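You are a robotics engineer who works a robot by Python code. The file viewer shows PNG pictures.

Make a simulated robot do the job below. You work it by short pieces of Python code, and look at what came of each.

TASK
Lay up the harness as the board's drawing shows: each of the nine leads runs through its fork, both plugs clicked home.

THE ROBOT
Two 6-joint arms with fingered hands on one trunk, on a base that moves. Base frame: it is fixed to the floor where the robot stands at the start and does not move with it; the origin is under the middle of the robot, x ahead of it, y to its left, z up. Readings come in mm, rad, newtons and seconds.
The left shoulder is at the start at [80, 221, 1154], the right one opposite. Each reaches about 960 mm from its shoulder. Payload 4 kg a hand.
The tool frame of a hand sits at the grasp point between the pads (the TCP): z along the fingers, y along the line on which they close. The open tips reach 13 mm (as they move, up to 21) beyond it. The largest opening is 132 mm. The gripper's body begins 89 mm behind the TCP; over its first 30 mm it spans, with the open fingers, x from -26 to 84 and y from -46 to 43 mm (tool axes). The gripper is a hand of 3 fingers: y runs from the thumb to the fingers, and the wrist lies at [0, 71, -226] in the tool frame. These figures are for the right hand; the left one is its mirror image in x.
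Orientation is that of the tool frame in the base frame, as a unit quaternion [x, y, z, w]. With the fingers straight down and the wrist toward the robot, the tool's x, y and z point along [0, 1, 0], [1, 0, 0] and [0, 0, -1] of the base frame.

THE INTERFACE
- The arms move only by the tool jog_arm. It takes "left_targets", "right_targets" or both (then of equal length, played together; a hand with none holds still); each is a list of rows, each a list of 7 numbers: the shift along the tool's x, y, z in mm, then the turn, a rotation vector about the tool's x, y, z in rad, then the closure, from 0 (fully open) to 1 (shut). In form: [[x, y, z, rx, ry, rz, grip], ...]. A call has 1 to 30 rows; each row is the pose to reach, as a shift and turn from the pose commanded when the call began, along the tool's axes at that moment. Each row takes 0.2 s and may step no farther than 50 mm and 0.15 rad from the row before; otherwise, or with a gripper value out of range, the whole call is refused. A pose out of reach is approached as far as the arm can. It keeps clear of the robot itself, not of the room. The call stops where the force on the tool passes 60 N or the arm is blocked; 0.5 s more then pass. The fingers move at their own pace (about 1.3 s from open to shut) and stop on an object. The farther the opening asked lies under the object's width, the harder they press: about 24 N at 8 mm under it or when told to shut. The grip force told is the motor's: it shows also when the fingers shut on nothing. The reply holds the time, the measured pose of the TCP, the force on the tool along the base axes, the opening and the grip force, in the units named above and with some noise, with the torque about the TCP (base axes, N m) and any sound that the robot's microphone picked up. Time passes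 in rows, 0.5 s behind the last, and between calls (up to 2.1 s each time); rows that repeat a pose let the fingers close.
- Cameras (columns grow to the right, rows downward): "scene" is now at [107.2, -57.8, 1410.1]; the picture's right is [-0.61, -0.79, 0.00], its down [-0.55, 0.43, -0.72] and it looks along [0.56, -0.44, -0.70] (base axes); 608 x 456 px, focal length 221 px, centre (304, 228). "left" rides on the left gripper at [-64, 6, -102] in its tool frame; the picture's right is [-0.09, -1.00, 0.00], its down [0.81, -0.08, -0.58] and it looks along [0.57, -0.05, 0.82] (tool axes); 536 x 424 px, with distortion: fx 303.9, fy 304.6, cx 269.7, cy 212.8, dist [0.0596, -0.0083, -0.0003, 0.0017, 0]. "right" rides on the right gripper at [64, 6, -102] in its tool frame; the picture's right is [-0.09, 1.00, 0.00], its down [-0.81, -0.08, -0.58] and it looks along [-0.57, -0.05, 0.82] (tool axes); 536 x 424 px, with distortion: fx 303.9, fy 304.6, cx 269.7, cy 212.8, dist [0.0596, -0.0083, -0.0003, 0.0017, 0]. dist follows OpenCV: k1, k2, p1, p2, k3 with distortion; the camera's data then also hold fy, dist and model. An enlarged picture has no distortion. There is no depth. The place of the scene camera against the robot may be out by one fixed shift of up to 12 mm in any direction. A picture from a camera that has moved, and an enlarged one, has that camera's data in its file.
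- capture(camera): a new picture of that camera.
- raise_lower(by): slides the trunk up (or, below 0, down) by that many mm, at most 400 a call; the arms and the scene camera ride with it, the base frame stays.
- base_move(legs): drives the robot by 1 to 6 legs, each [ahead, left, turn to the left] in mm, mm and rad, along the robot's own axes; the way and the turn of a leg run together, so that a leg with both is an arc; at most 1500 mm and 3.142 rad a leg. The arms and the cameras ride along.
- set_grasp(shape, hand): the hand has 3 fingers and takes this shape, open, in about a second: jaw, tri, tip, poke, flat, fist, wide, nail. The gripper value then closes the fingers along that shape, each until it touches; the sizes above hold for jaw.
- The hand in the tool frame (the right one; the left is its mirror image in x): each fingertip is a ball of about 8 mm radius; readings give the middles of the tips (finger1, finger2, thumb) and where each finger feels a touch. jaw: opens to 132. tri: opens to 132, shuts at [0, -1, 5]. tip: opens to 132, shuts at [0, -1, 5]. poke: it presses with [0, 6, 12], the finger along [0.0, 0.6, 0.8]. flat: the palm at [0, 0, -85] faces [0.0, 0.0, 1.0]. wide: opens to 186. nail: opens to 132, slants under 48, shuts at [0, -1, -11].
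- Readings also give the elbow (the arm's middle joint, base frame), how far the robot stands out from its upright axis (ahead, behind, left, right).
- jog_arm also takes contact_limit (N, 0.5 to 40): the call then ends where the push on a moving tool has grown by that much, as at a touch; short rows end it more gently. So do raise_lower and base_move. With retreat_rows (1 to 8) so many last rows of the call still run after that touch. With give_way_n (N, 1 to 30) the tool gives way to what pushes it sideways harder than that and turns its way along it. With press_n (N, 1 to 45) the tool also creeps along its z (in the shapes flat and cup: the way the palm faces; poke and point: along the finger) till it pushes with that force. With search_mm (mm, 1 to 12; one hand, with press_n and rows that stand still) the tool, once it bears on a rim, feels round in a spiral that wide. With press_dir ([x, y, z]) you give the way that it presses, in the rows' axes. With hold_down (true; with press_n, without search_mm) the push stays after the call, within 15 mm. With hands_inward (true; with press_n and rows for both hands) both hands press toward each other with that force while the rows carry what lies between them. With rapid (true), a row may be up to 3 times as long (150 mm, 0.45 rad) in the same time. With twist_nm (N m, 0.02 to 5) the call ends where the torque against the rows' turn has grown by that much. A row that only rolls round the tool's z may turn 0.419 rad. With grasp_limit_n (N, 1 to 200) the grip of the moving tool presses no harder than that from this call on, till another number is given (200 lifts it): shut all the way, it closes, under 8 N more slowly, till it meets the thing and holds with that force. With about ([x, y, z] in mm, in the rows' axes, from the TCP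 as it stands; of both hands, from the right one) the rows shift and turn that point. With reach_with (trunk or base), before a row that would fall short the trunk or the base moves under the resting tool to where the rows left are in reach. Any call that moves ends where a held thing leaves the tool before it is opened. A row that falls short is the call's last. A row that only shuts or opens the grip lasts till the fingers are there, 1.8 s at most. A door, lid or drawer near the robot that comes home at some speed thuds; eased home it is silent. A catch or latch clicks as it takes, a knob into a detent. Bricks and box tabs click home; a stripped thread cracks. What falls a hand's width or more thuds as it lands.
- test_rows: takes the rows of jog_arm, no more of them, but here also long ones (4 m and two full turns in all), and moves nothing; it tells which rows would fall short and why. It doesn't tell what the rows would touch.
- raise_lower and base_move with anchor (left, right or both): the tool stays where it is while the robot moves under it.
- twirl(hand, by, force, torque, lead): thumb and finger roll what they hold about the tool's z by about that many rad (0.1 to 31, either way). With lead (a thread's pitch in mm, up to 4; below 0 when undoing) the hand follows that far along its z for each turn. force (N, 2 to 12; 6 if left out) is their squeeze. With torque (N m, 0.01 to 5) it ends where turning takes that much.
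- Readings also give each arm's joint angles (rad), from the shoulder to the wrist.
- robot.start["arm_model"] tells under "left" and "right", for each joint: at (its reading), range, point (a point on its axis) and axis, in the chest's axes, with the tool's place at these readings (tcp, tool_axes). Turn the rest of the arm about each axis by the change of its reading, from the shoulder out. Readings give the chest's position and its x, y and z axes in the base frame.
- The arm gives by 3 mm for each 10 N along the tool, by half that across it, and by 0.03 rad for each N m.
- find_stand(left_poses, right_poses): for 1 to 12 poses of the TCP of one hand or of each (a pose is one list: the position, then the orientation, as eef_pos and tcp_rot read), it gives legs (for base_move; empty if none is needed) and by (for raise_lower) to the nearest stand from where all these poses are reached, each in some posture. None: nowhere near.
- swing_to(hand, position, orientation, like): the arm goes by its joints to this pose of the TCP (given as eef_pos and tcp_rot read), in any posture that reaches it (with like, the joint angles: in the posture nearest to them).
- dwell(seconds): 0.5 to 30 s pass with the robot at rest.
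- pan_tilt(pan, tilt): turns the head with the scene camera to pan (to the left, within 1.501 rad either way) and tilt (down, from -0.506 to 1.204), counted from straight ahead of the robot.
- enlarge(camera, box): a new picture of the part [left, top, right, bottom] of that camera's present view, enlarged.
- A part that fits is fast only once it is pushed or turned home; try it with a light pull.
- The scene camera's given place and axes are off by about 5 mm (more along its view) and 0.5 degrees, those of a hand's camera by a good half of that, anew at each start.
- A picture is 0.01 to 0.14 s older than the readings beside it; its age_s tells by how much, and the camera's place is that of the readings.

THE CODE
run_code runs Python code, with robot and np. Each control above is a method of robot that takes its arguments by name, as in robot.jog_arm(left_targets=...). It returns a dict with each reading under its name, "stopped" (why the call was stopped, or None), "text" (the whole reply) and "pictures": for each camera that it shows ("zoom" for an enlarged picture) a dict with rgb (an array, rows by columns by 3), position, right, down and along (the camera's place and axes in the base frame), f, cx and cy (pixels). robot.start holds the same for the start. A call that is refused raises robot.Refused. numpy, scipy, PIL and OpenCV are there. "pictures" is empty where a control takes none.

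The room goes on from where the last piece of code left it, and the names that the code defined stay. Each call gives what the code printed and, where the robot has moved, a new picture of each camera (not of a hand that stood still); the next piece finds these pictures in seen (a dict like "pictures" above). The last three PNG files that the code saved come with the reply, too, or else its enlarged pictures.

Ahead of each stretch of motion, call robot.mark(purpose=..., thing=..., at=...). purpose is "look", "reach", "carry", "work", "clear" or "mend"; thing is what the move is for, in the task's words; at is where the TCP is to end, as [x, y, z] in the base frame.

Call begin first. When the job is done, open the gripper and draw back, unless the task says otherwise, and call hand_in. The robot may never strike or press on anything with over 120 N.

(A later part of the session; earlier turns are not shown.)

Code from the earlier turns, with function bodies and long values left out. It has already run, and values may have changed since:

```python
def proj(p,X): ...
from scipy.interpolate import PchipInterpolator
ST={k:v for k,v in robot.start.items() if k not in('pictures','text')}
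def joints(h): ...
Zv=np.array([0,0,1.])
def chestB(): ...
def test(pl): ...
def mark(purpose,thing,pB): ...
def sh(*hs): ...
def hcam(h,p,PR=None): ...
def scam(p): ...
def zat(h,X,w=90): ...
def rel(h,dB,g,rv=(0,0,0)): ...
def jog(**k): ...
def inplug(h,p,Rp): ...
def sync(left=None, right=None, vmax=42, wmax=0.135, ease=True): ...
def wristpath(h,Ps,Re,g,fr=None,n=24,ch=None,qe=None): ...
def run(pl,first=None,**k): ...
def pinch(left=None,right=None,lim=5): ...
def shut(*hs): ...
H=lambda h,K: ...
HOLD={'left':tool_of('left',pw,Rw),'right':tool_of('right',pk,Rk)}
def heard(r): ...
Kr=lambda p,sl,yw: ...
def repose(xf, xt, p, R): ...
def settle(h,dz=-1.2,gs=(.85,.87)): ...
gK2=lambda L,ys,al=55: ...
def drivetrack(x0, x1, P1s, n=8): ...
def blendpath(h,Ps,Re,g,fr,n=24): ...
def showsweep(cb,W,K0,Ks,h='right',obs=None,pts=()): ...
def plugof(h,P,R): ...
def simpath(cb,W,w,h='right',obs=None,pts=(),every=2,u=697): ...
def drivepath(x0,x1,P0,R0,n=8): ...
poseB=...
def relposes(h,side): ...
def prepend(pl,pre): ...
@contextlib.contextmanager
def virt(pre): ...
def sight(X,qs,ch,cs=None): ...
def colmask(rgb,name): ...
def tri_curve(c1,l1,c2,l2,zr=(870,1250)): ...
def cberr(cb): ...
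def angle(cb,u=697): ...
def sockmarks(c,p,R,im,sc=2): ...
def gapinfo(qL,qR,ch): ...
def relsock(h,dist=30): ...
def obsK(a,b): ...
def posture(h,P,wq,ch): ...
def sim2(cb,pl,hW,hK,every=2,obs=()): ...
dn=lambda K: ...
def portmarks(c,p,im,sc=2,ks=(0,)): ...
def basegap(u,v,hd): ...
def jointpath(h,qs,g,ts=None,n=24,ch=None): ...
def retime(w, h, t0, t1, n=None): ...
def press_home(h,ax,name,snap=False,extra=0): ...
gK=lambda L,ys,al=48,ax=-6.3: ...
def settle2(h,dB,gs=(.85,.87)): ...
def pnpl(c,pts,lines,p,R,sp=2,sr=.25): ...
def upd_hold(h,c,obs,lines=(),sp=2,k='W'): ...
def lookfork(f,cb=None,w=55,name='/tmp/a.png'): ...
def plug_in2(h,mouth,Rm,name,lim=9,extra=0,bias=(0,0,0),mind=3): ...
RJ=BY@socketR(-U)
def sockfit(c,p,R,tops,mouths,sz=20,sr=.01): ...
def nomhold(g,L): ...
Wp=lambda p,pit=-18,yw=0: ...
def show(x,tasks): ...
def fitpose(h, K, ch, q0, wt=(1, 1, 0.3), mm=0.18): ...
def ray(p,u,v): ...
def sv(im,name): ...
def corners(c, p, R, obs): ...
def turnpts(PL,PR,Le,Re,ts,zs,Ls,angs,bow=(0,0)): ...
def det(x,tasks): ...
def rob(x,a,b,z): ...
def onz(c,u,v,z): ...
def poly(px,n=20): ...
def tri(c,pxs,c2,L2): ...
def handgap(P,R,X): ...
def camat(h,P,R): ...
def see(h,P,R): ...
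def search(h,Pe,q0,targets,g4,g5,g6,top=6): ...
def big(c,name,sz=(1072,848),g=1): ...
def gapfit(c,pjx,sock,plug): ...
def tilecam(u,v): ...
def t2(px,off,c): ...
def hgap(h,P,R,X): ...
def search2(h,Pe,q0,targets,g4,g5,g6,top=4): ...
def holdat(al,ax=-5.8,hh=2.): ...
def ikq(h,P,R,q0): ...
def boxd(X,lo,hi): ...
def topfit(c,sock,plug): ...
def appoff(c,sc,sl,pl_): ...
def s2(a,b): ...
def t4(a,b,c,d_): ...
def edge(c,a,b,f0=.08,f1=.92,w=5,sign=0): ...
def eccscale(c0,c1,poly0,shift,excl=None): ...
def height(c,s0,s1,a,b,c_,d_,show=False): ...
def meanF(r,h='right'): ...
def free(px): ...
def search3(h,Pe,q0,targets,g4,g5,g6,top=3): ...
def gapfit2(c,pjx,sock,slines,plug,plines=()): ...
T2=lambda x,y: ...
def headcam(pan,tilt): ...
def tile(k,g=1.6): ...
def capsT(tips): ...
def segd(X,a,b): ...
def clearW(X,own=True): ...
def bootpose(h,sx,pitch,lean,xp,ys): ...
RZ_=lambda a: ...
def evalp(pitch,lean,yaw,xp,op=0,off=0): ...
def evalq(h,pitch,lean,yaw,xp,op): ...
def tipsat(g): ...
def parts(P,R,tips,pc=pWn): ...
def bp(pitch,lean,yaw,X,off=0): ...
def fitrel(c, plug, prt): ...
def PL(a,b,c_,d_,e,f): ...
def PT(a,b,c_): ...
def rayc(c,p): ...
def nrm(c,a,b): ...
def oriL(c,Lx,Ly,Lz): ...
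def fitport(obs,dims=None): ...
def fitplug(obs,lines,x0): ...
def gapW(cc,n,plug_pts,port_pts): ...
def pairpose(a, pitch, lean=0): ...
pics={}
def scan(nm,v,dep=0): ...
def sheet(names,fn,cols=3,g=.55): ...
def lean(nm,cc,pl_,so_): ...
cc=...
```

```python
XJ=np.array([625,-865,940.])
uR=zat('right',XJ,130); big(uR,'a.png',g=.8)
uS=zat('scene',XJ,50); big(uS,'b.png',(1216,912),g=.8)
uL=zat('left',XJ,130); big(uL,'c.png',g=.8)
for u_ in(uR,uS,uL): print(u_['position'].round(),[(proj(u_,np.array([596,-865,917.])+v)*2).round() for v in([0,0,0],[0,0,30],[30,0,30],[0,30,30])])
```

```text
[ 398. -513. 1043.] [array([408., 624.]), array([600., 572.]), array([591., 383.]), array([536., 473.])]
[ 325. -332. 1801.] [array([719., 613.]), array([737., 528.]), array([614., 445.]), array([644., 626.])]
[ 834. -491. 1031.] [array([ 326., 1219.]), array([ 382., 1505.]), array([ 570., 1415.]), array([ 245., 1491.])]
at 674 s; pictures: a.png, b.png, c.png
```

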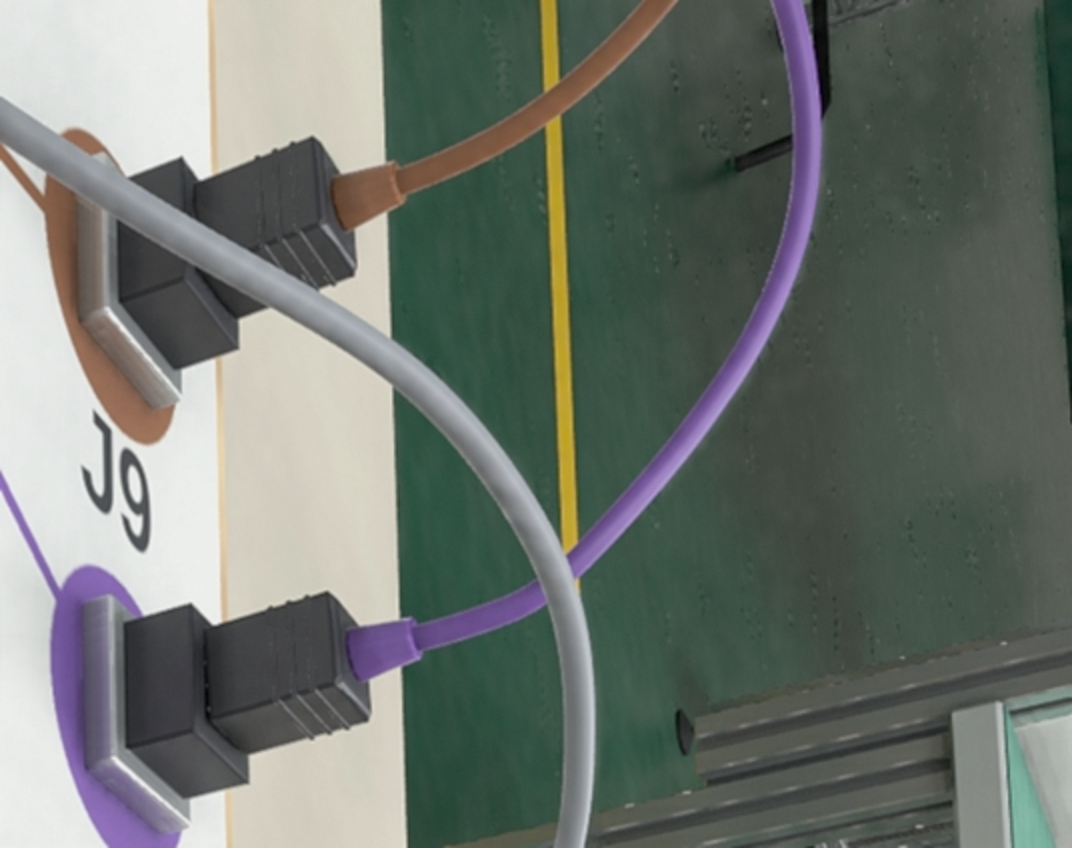

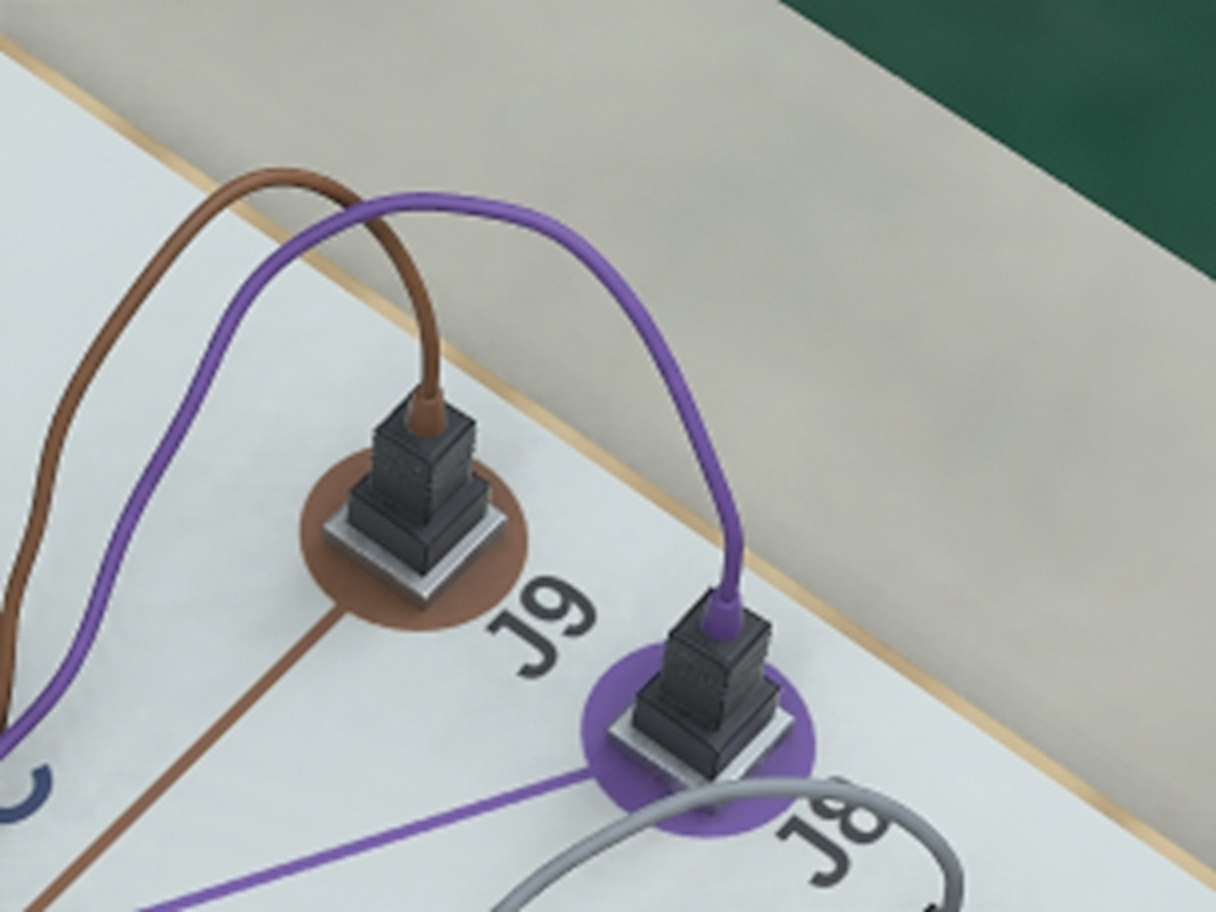

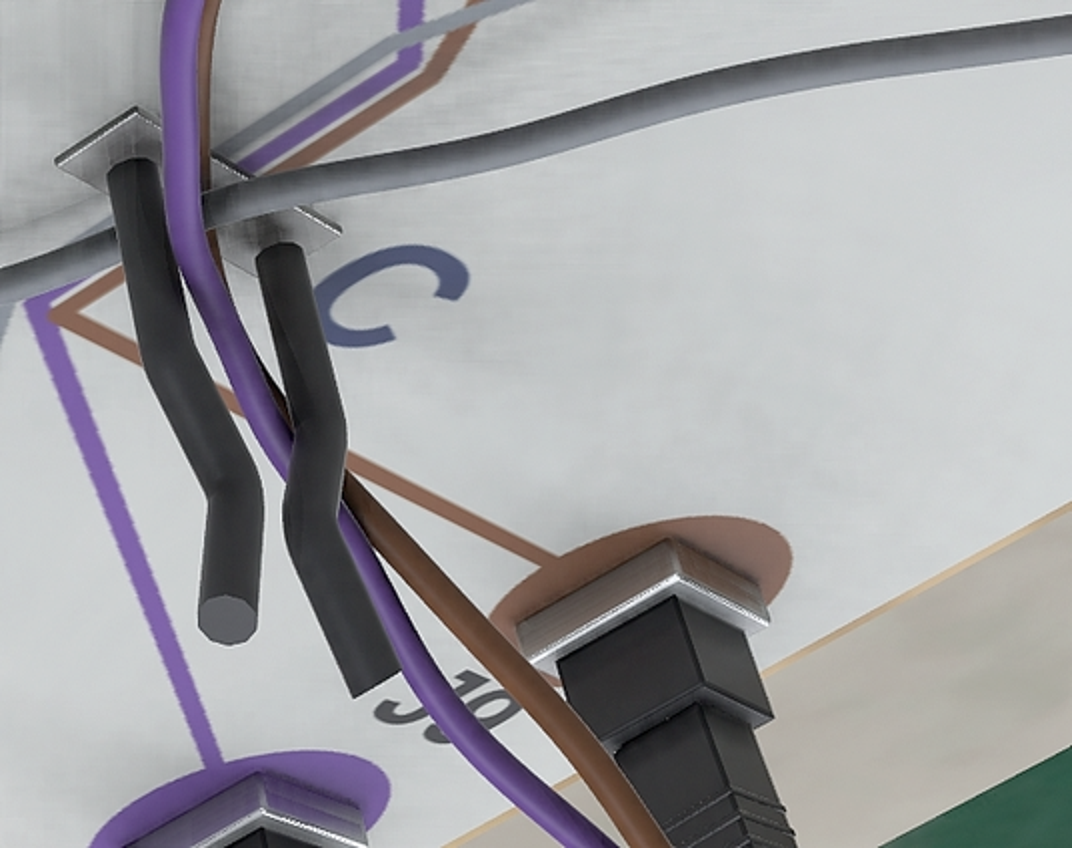

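```python
def poly(p,n=40): 
    p=np.array(p,float);t=np.r_[0,np.cumsum(np.linalg.norm(np.diff(p,axis=0),axis=1))];return PchipInterpolator(t,p)(np.linspace(0,t[-1],n))
def tri2(c1,p1,c2,p2):
    a1,a2=rayc(c1,p1),rayc(c2,p2);o1,o2=c1['position'],c2['position']
    s_=np.linalg.lstsq(np.c_[a1,-a2],o2-o1,rcond=None)[0];X1,X2=o1+s_[0]*a1,o2+s_[1]*a2;return (X1+X2)/2,np.linalg.norm(X1-X2)
PR=[(415,638),(480,620),(540,595),(600,540),(700,425),(780,290),(808,140)]
PS=poly([(727,600),(735,550),(705,455),(660,355),(600,265),(530,215),(430,200),(350,215)],400)
# shift the scene picture so that the boot's end matches
Xb=uR['position']+rayc(uR,PR[0])*np.linalg.norm(np.array([596,-865,917.])-uR['position'])
off=proj(uS,Xb)*2*1216/ (2*uS['rgb'].shape[1])-np.array([727,600]);k=1216/uS['rgb'].shape[1]/2
print(Xb.round(1),off,k)
for p in PR:
    o=[tri2(uR,p,uS,(q+off)/k) for q in PS];i=int(np.argmin([x[1] for x in o]));print(p,(o[i][0]-Xb).round(1),'%.1f'%o[i][1],PS[i].round())
pu=zat('right',np.array([596,-865,896.]),45);big(pu,'a.png',g=.5)
gr=zat('right',np.array([520,-836,896.]),50);big(gr,'b.png',g=.5)
br=zat('right',np.array([671,-864,896.]),45);big(br,'c.png',g=.5)
```

```text
[ 594.2 -866.2  917.5] [ 3.477 12.577] 1.0
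(415, 638) [  8.  -14.5  -5.1] 0.0 [735. 546.]
(480, 620) [-2.6  4.8 12. ] 0.0 [730. 589.]
(540, 595) [ 2.3 -1.5 19.5] 0.0 [734. 534.]
(600, 540) [ 9.7 -3.7 28.4] 0.1 [716. 481.]
(700, 425) [26.  -8.4 43.1] 0.0 [672. 377.]
(780, 290) [ 46.  -12.4  55. ] 0.1 [608. 274.]
(808, 140) [65.9 -9.  61. ] 0.0 [519. 212.]
at 674 s; pictures: a.png, b.png, c.png
```

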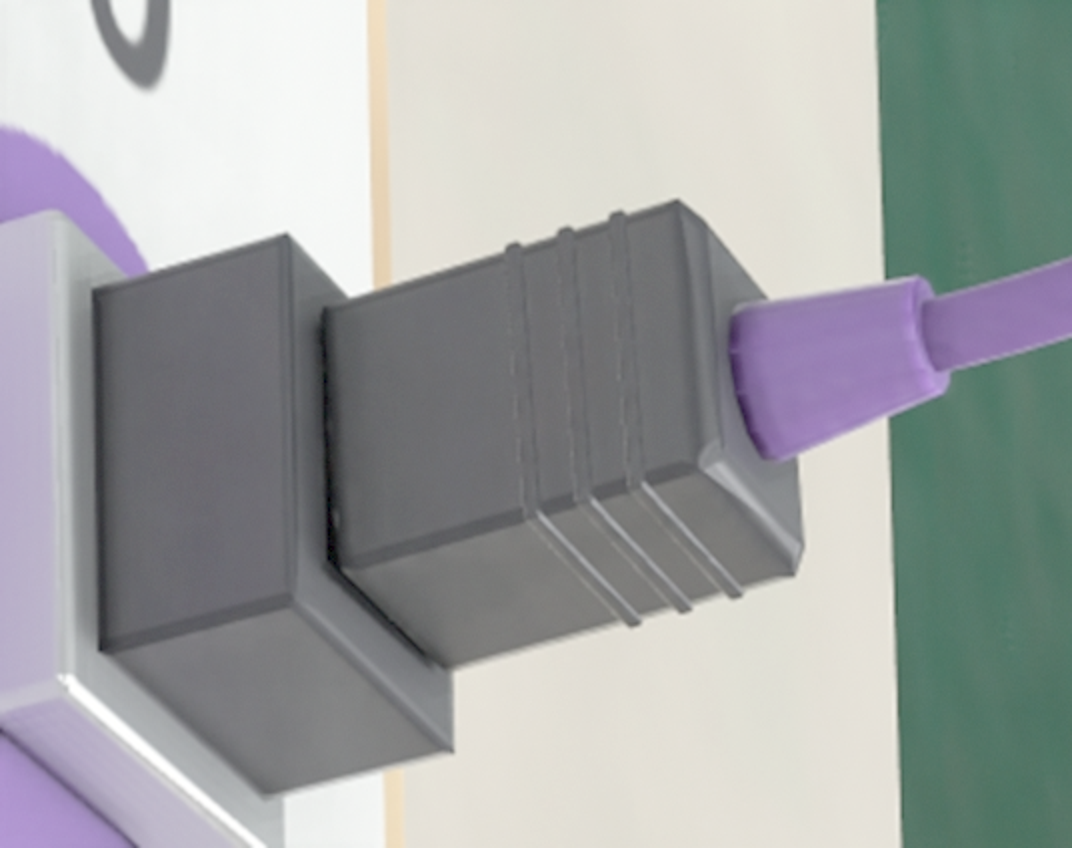

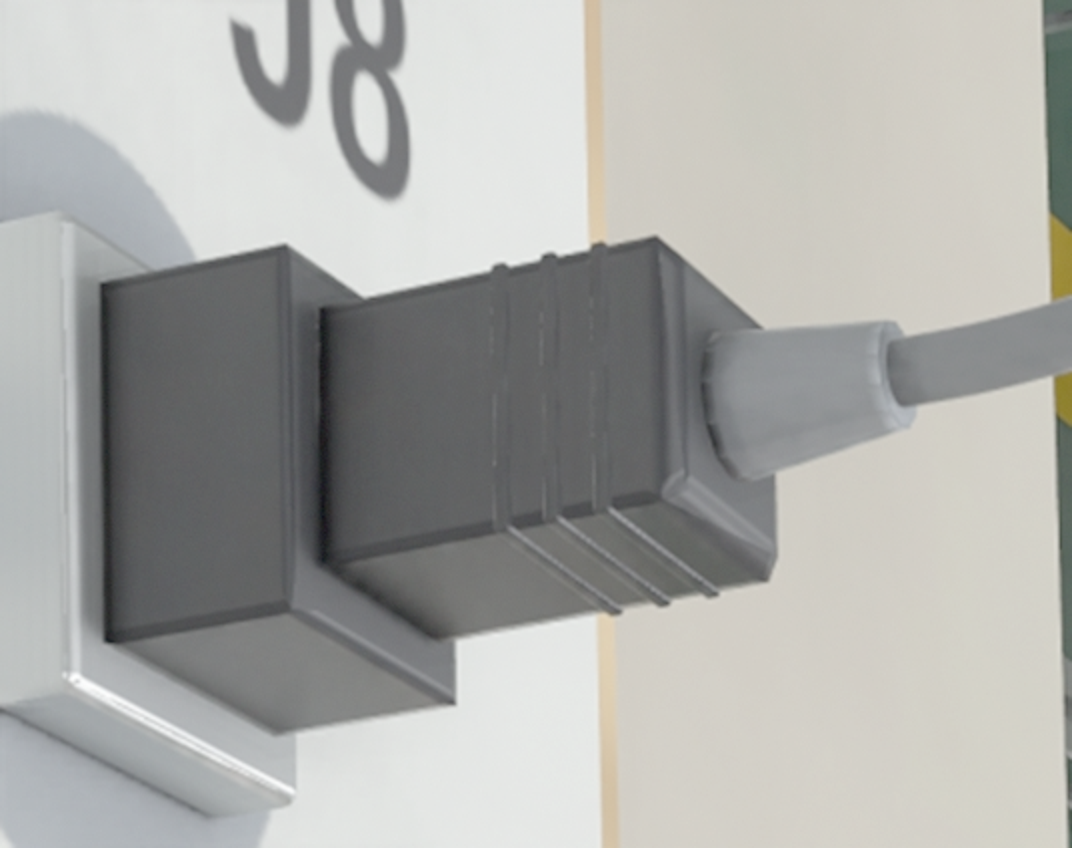

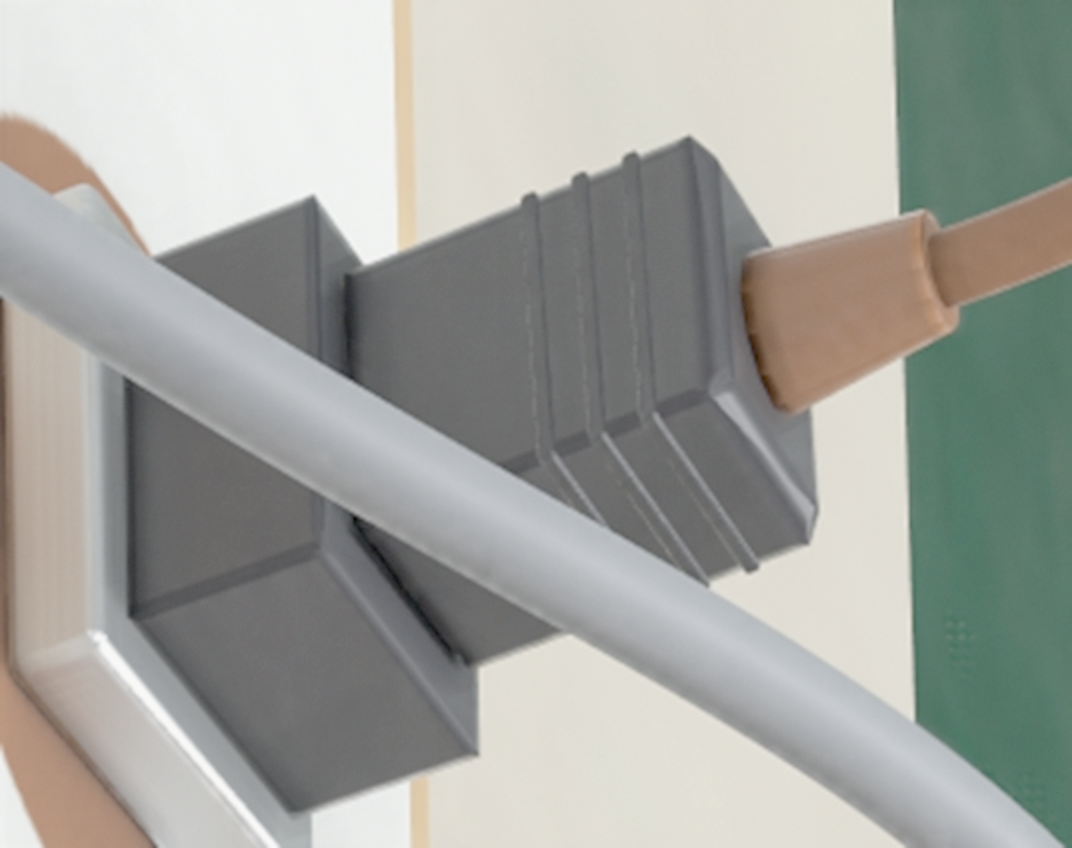

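```python
print(HOLD.keys(), HOLD['right'])
lean('brown',br,([((530,197),(545,455)),((581,175),(595,436)),((631,155),(646,416))],[((654,415),(756,570)),((604,435),(708,585))],[((346,274),(689,137)),((465,668),(809,543))]),
  ([((314,198),(322,545)),((476,668),(478,755))],[((131,616),(296,813)),((322,545),(478,755))],[((157,259),(314,198)),((296,813),(478,755)),((131,616),(322,545))]))
lean('grey',gr,([((499,266),(499,530)),((549,256),(550,518)),((599,244),(600,508))],[((508,527),(619,612)),((559,517),(668,603)),((609,508),(718,594))],[((321,309),(656,237)),((438,640),(768,579))]),
  ([((102,285),(106,641)),((287,245),(290,608))],[((106,641),(276,735)),((292,610),(455,704))],[((102,285),(287,245)),((276,735),(455,704))]))
lean('purple',pu,([((513,245),(531,514)),((566,229),(585,497)),((617,213),(637,481))],[((538,511),(638,624)),((591,497),(690,610)),((642,482),(741,596))],[((325,308),(678,199)),((443,671),(795,574))]),
  ([((93,289),(100,650)),((288,234),(294,600))],[((100,650),(266,795)),((296,602),(454,751))],[((93,289),(288,234)),((266,795),(454,751))]))
HOLD['right']=holdat(22,-4.8,2.6)
S8=np.array([595.,-865.5,885]);g8=H('right',(S8+[.6,0,13.3],RJ));print(g8[0].round(1),g8[1].round(2),poseB('right'))
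ch=chestB();print(ikq('right',*g8,joints('right')),joints('right'))
vR=zat('right',np.array([560,-800,930.]),230); big(vR,'a.png',g=.8)
vS=zat('scene',np.array([590,-800,930.]),70); big(vS,'b.png',(1072,804),g=.8)
```

```text
dict_keys(['left', 'right']) (array([6.225, 4.273, 8.862]), array([[-0.386,  0.428, -0.818],
       [-0.039,  0.878,  0.477],
       [ 0.922,  0.216, -0.322]]))
brown plug (array([ 0.4,  1.5, -0.2]), np.float64(0.29)) socket (array([-0.1,  0. , -0.7]), np.float64(0.89)) diff [0.5 1.5 0.5]
grey plug (array([-0.4,  0.3, -3.8]), np.float64(0.15)) socket (array([-0.8, -0.1, -1. ]), np.float64(0.2)) diff [ 0.4  0.4 -2.8]
purple plug (array([1.7, 2.2, 0.3]), np.float64(0.18)) socket (array([ 0.2, -0.5,  0.2]), np.float64(0.21)) diff [1.5 2.7 0.1]
[ 589.8 -857.1  903.9] [[ 0.81 -0.48  0.32]
 [-0.43 -0.87 -0.22]
 [ 0.39  0.04 -0.92]] (array([ 419.119, -618.569,  989.9  ]), array([[ 0.743,  0.049,  0.667],
       [ 0.623, -0.416, -0.663],
       [ 0.245,  0.908, -0.34 ]]))
(array([ 0.199,  0.416,  0.9  ,  0.773, -1.35 ,  0.834]), np.float64(3.592811014400788e-06)) [-0.456 -0.707  2.023 -0.168 -0.768  0.78 ]
at 674 s; pictures: a.png, b.png
```

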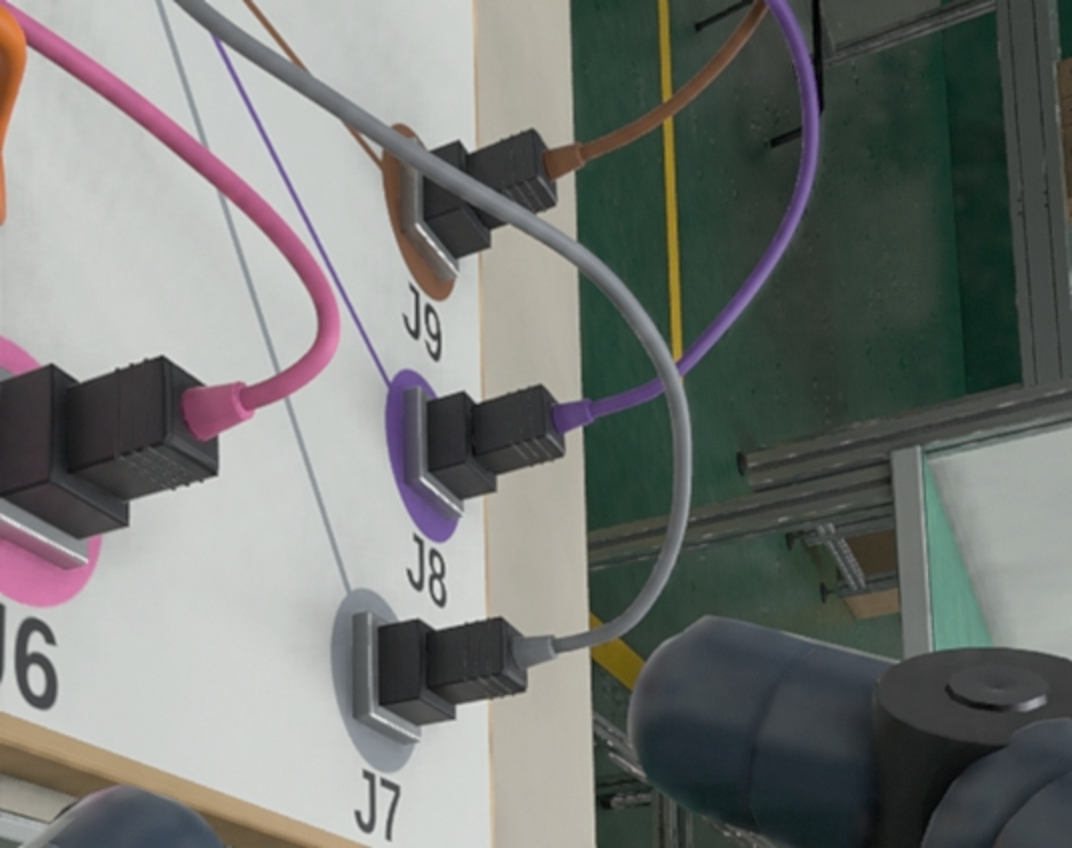

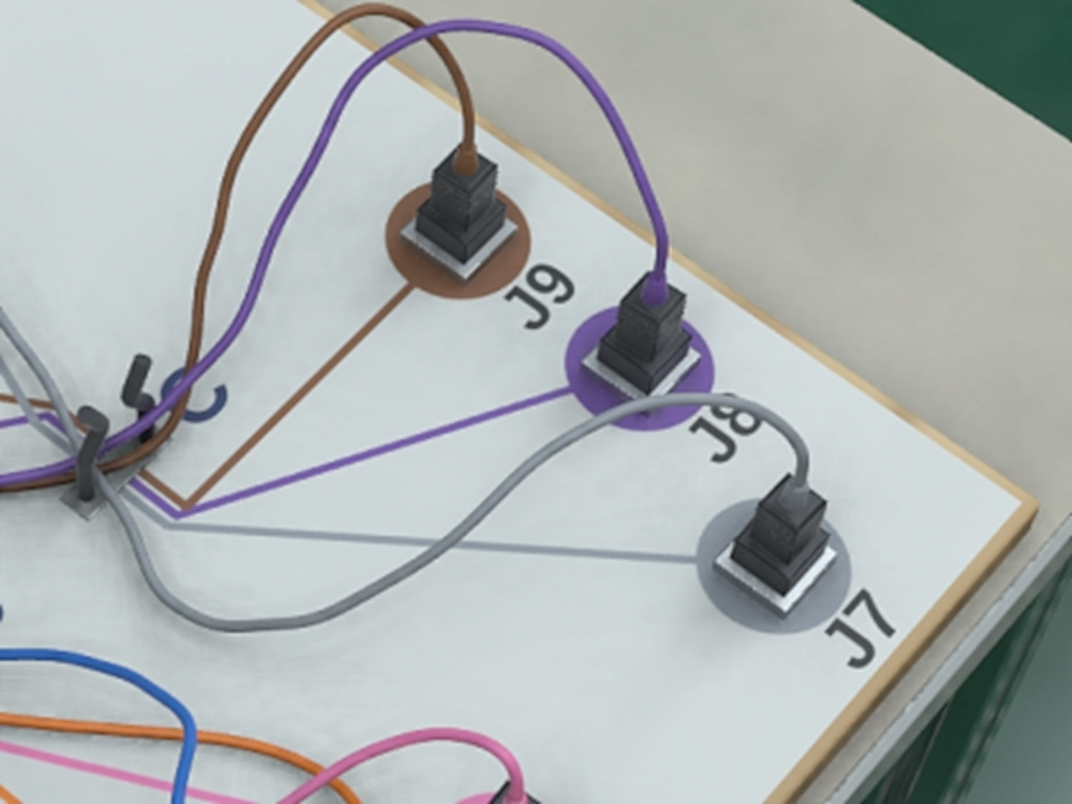

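```python
GRp=poly([(553,647),(610,630),(660,575),(682,470),(665,370),(600,275),(480,195),(380,135),(280,70),(190,10)],25)
GSp=poly([(799,485),(800,455),(765,415),(700,398),(630,407),(550,450),(480,512),(400,575),(300,620),(220,625),(160,595)],500)
k=1072/vS['rgb'].shape[1]/2
Xb=np.array([519.5,-836.5,917.5]);off=proj(vS,Xb)*2*k-np.array([799,485]);print(off)
GREY3=[];j0=0
for p in GRp[2:]:
    o=[tri2(vR,p,vS,(q+off)/k) for q in GSp];e=np.array([x[1] for x in o]);e[:j0]=1e3
    cand=[i for i in range(1,len(e)-1) if e[i]<=e[i-1] and e[i]<=e[i+1] and e[i]<2 and 868<o[i][0][2]<1000]
    if cand:
        i=min(cand,key=lambda i:np.linalg.norm(o[i][0]-(GREY3[-1] if GREY3 else Xb)));j0=i;GREY3.append(o[i][0])
GREY3=np.array([Xb]+GREY3);print(GREY3.round())
PUR3=np.array([594.2,-866.2,917.5])+np.array([[0,0,0],[.5,-.5,10],[2.3,-1.5,19.5],[9.7,-3.7,28.4],[26,-8.4,43.1],[46,-12.4,55],[65.9,-9,61]])
GREY3d=poly(GREY3,120);PUR3d=poly(PUR3,80)
def handpts(g):
    y=16.2+(.88-g)*68.;return capsT([(11.8,y,5),(-11.8,y,5),(0,-y-.5,3.8)])
def gapto(P,R,g,X):
    return min((np.linalg.norm((P+Y@R.T)[:,None]-X[None],axis=2).min()-r_-2) for Y,r_ in handpts(g))
for back in(0,10,20,35,50,70):
    P=g8[0]-g8[1][:,2]*back
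    print(back,P.round(),'grey %.0f purple %.0f'%(gapto(P,g8[1],.76,GREY3d),gapto(P,g8[1],.76,PUR3d)),' | straight up: grey %.0f purple %.0f'%(gapto(g8[0]+Zv*back,g8[1],.76,GREY3d),gapto(g8[0]+Zv*back,g8[1],.76,PUR3d)))
```

```text
[1.697 1.729]
[[ 520. -836.  918.]
 [ 521. -834.  936.]
 [ 528. -835.  943.]
 [ 534. -832.  948.]
 [ 541. -827.  952.]
 [ 548. -822.  955.]
 [ 554. -815.  957.]
 [ 560. -807.  958.]
 [ 565. -800.  958.]
 [ 569. -791.  956.]
 [ 572. -782.  954.]
 [ 574. -774.  951.]
 [ 576. -767.  947.]
 [ 578. -759.  943.]
 [ 580. -753.  938.]
 [ 582. -747.  934.]
 [ 584. -742.  930.]
 [ 587. -736.  925.]
 [ 590. -732.  921.]
 [ 593. -727.  916.]
 [ 596. -723.  911.]
 [ 600. -719.  907.]
 [ 604. -716.  902.]
 [ 609. -713.  896.]]
0 [ 590. -857.  904.] grey 14 purple 13  | straight up: grey 14 purple 13
10 [ 587. -855.  913.] grey 15 purple 8  | straight up: grey 19 purple 9
20 [ 583. -853.  922.] grey 15 purple 8  | straight up: grey 23 purple 8
35 [ 579. -849.  936.] grey 16 purple 10  | straight up: grey 29 purple 8
50 [ 574. -846.  950.] grey 15 purple 17  | straight up: grey 34 purple 12
70 [ 567. -842.  968.] grey 15 purple 33  | straight up: grey 41 purple 23
at 674 s; pictures: none, as the robot has not moved
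```

```python
Ppre8=g8[0]+np.array([-5,3.5,34])
qe8,_=ikq('right',Ppre8,g8[1],ikq('right',*g8,joints('right'))[0])
wr=wristpath('right',[[450,-700,1035],[520,-800,1030],[572,-845,990],Ppre8],g8[1],[.76]*4,fr=[.35,.8,1,1],n=28,qe=qe8)
ql=joints('left')
wl=wristpath('left',[[808,-550,985],[802,-510,1040],[795,-460,1065]],None,[.86]*3,n=28,qe=np.array([ql[3],ql[4]-.25,-2.75]))
pl=sync(left=wl,right=wr)
test(pl)
P,Rs,G=pl['right']
for p,R,g in list(zip(P,Rs,G))[::1]: print(p.round(),R[:,2].round(2),'grey %.0f purple %.0f'%(gapto(p,R,g,GREY3d),gapto(p,R,g,PUR3d)))
print(pl['left'][1][-1].round(2), ST['right_shape'])
```

```text
left rows 13 ikerr 0.000 marg 0.13 dq 0.09 low 139 qend [-0.09 -0.12  1.99 -0.22 -0.87 -2.75]
right rows 13 ikerr 0.000 marg 0.18 dq 0.19 low 136 qend [ 0.2   0.36  1.09  0.76 -1.45  0.93]
armgap 215 at 0
dist [400. 397. 391. 386. 397. 429. 464.]
every row is in reach
[ 421. -627.  998.] [ 0.64 -0.69 -0.35] grey 195 purple 283
[ 426. -645. 1013.] [ 0.58 -0.72 -0.38] grey 185 purple 272
[ 434. -665. 1026.] [ 0.52 -0.75 -0.4 ] grey 172 purple 257
[ 444. -688. 1034.] [ 0.47 -0.76 -0.44] grey 155 purple 238
[ 456. -712. 1035.] [ 0.43 -0.75 -0.49] grey 135 purple 216
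[ 473. -739. 1034.] [ 0.41 -0.73 -0.55] grey 110 purple 187
[ 494. -769. 1033.] [ 0.4  -0.68 -0.61] grey 83 purple 154
[ 515. -794. 1031.] [ 0.41 -0.61 -0.68] grey 63 purple 127
[ 540. -819. 1022.] [ 0.43 -0.53 -0.73] grey 45 purple 96
[ 564. -839. 1002.] [ 0.42 -0.42 -0.8 ] grey 33 purple 64
[ 577. -848.  978.] [ 0.4  -0.32 -0.86] grey 28 purple 35
[ 584. -853.  950.] [ 0.35 -0.25 -0.9 ] grey 25 purple 12
[ 585. -854.  938.] [ 0.32 -0.22 -0.92] grey 23 purple 8
[[-0.49 -0.84  0.22]
 [-0.86  0.44 -0.26]
 [ 0.13 -0.32 -0.94]] jaw
at 674 s; pictures: scene
```

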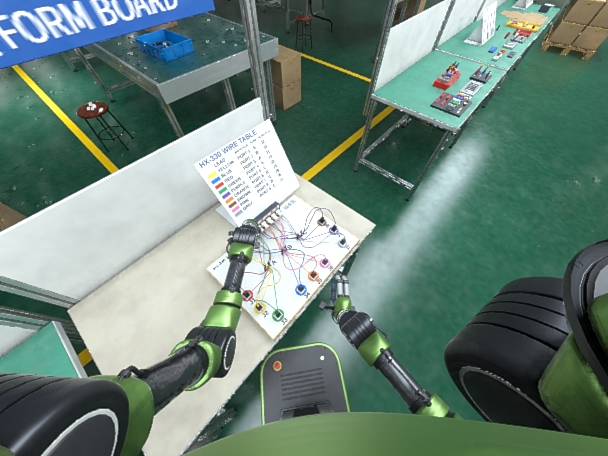

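```python
mark('reach','purple lead, black plug in J8',g8[0])
r=run(pl);sh()
c=zat('right',np.array([595,-865.5,898.]),125); big(c,'a.png',g=.55)
c3=robot.capture(camera='right')['pictures']['right']; big(c3,'c.png')
```

```text
['stops so far: 2']
t 677.8 left [ 795.5 -460.1 1065.2] F [ 0.4  0.3 -0.4] w 17.9 gf 0.0 tips [[-11.5, 17.0, 4.9], [11.8, 16.2, 5.4], [0.4, -19.1, 3.5]] []
t 677.8 right [ 585.1 -855.1  937.5] F [-0.3 -0.2  0.2] w 33.0 gf 0.0 tips [[12.5, 23.9, 5.5], [-11.2, 25.0, 5.7], [0.4, -26.2, 4.2]] []
at 678 s; pictures: scene, right, left, a.png, c.png
```

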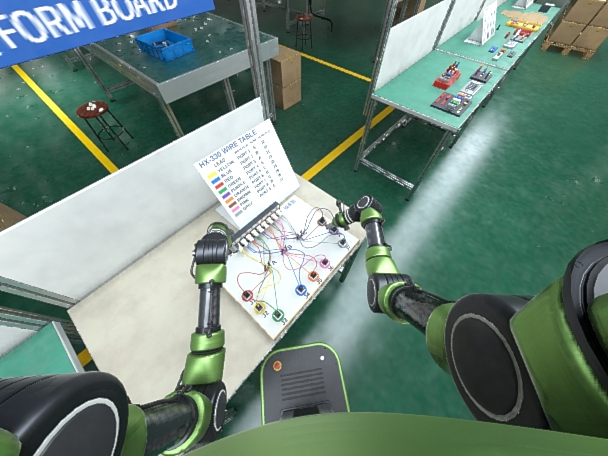

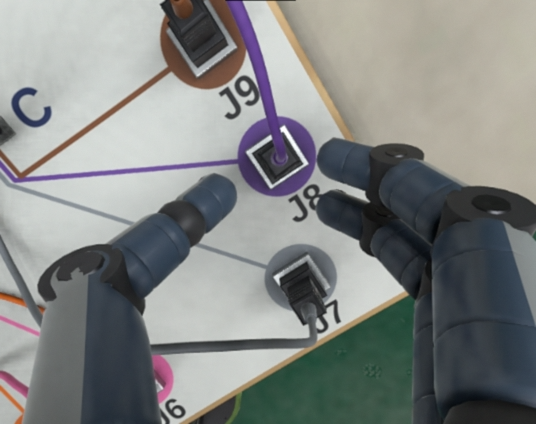

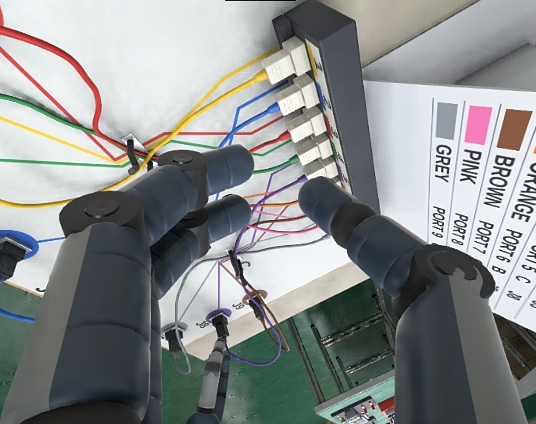

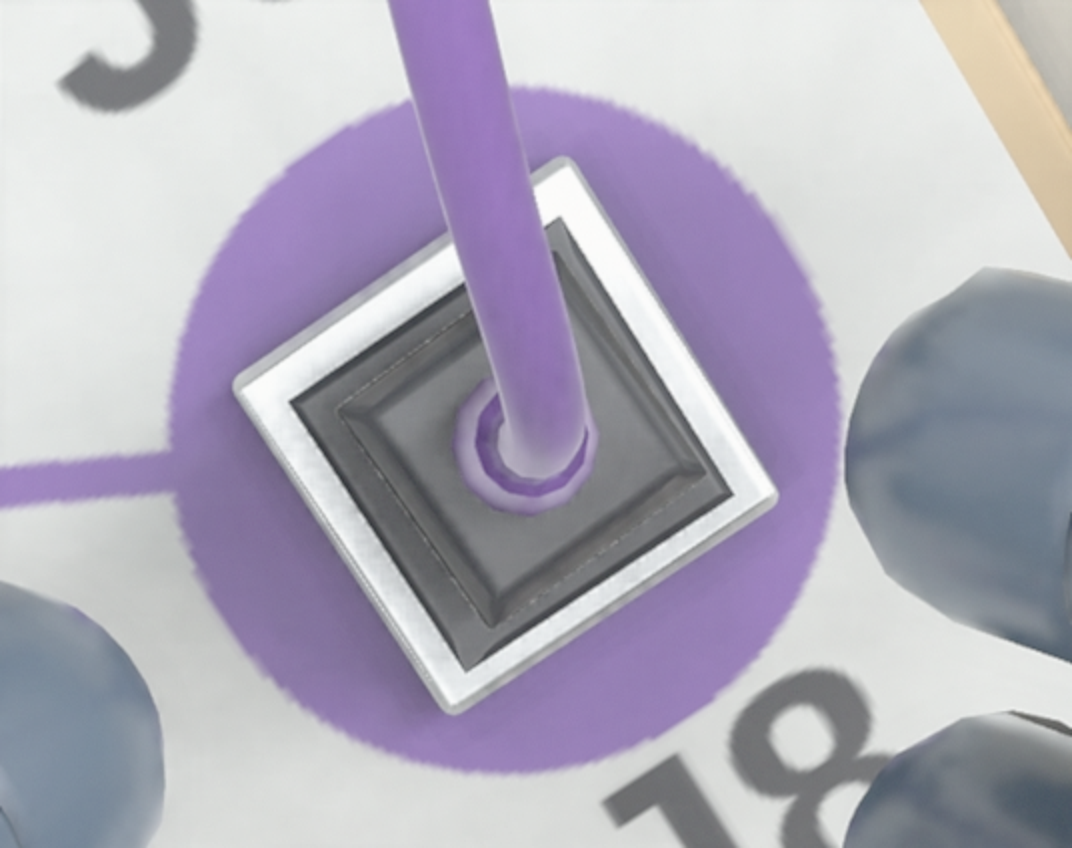

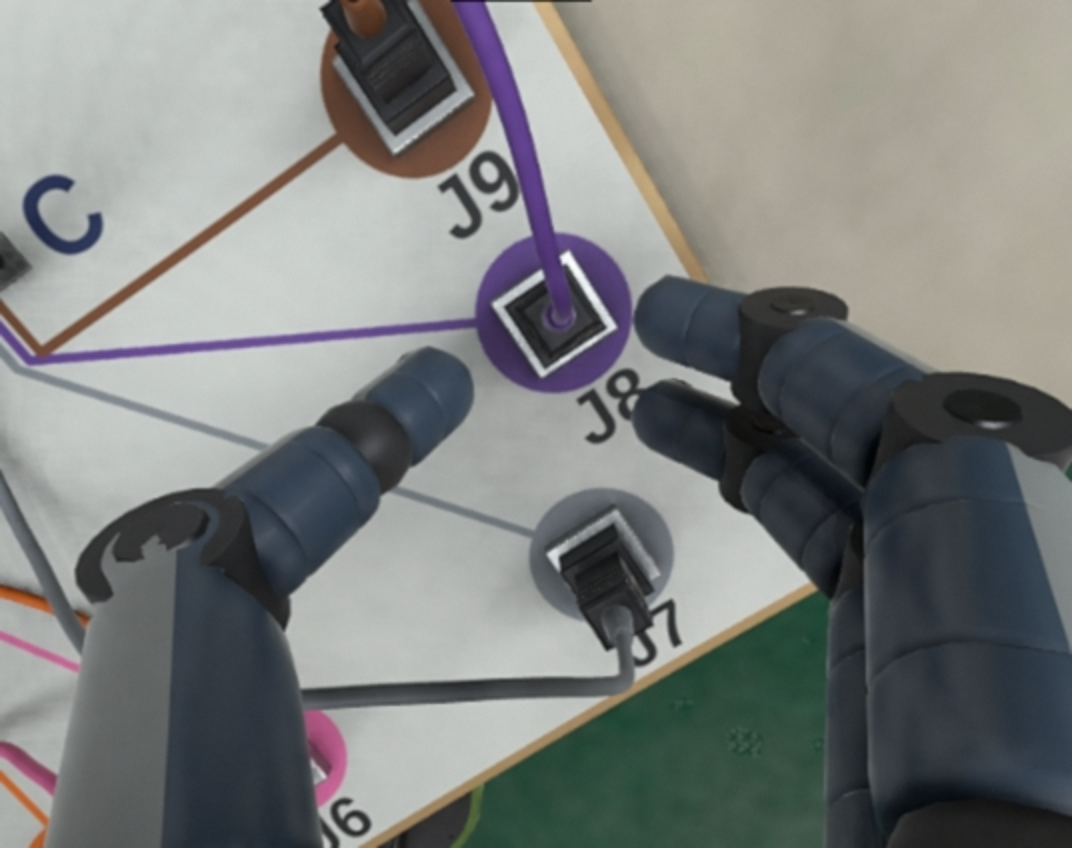

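```python
def hitz(cc,px,z): v=rayc(cc,px);return cc['position']+v*(z-cc['position'][2])/v[2]
c8a=c
Sx=np.array([hitz(c,p,885) for p in[(291,403),(561,219),(733,494),(467,670)]]);print(Sx.round(1),np.linalg.norm(Sx-np.roll(Sx,1,0),axis=1).round(2));S8=Sx.mean(0);print(S8.round(2))
print('boot base',(hitz(c,(526,444),907.3)-S8).round(2),'boot end',(hitz(c,(531,440),916.5)-S8).round(2))
Px=np.array([hitz(c,p,902) for p in[(337,410),(560,252),(710,478),(491,628)]]);print('ribs',(Px.mean(0)-S8).round(2))
g8=H('right',(S8+[.6+.5,-.4,13.3],RJ));print(g8[0].round(1))
```

```text
[[ 604.3 -853.   885. ]
 [ 604.2 -873.7  885. ]
 [ 583.6 -873.5  885. ]
 [ 583.7 -852.8  885. ]] [20.64 20.71 20.63 20.67]
[ 593.94 -863.27  885.  ]
boot base [ 0.92 -0.71 22.3 ] boot end [ 1.42 -0.98 31.5 ]
ribs [ 0.72 -0.69 17.  ]
[ 589.2 -855.3  903.9]
at 678 s; pictures: none, as the robot has not moved
```

```python
gg=(g8[0]+np.array([0,0,-.6]),g8[1])
r=pinch(right=gg,lim=5)
c=zat('right',S8+[0,0,13],170); big(c,'a.png',g=.55)
inplug('right',S8+[.6,-.4,11.5],RJ)
```

```text
['stops so far: 2']
t 679.7 right [ 590.9 -854.3  904.6] F [-0.8  0.3 -0.3] w 33.0 gf 0.0 tips [[12.5, 23.9, 5.5], [-11.2, 25.0, 5.7], [0.4, -26.2, 4.2]] []
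right tips [[-8.8, 18.2, 3.2], [0.5, 9.1, 23.0], [-3.3, -31.2, -10.4]] touch []
at 680 s; pictures: scene, right, a.png
```

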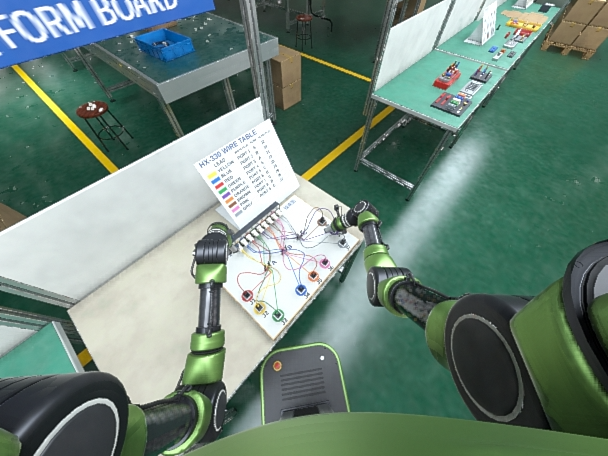

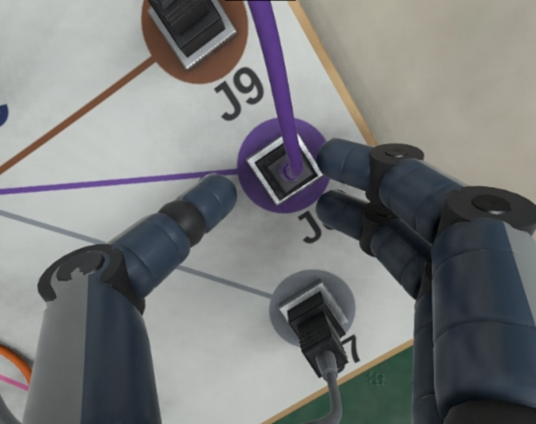

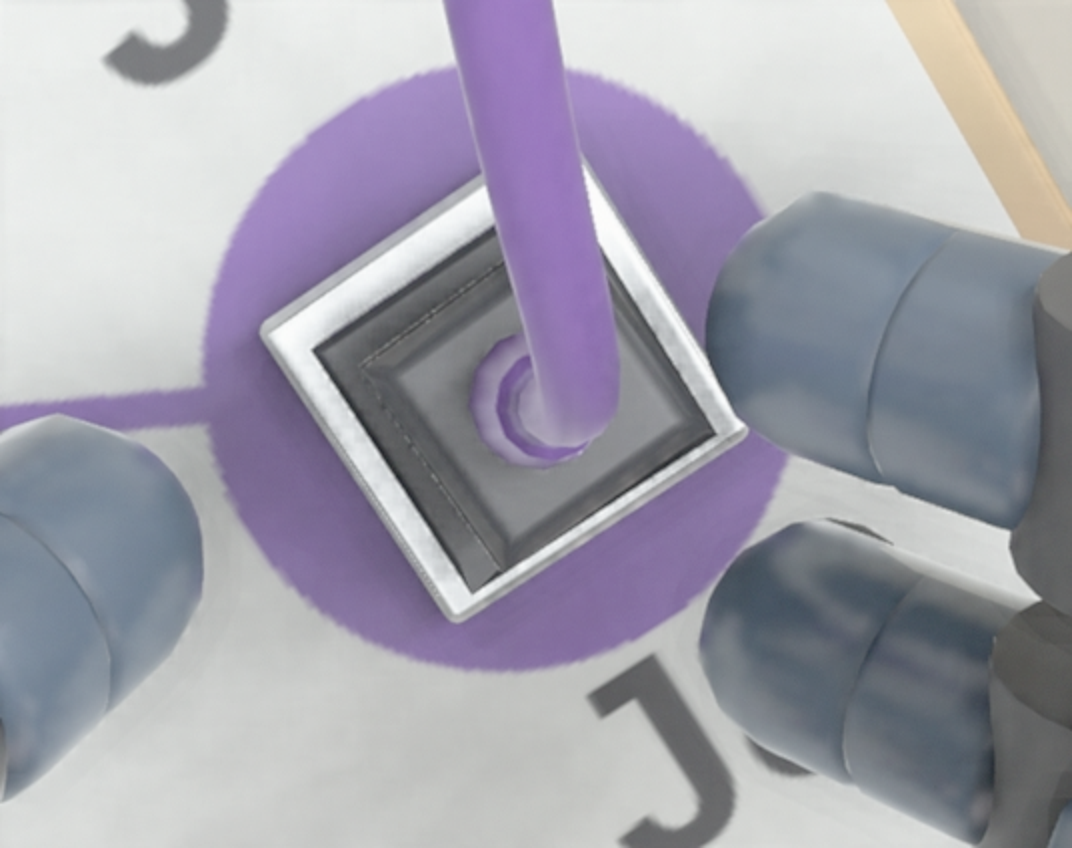

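```python
dv=[-1.2,-.8,-1.6]
r=jog(right_targets=[rel('right',dv,.78),rel('right',dv,1),rel('right',dv,1),rel('right',dv,1),rel('right',dv,1)]);sh('right');print(meanF(r),heard(r))
c=zat('right',S8+[0,0,13],170); big(c,'a.png',g=.55)
inplug('right',S8+[.6,-.4,11.5],RJ)
l8=zat('left',S8+[0,0,11],45); big(l8,'b.png',g=.55)
```

```text
['stops so far: 2']
t 682.3 right [ 588.9 -854.   901.2] F [1.  3.  0.4] w 6.3 gf 23.8 tips [[12.5, 18.6, 4.0], [-12.2, -0.9, 2.4], [-0.4, -5.0, 1.5]] [('right_touch', [[8.7, 15.1, 3.5], None, [0.3, -1.4, 3.4]])]
['right_mean force: [1.77, 1.9, -0.19]'] []
right tips [[-6.5, 12.9, 3.1], [2.2, -15.1, 14.5], [-3.0, -13.8, 3.2]] touch [[-5.4, 8.1, 4.7], None, [-1.6, -10.0, 3.7]]
at 682 s; pictures: scene, right, a.png, b.png
```

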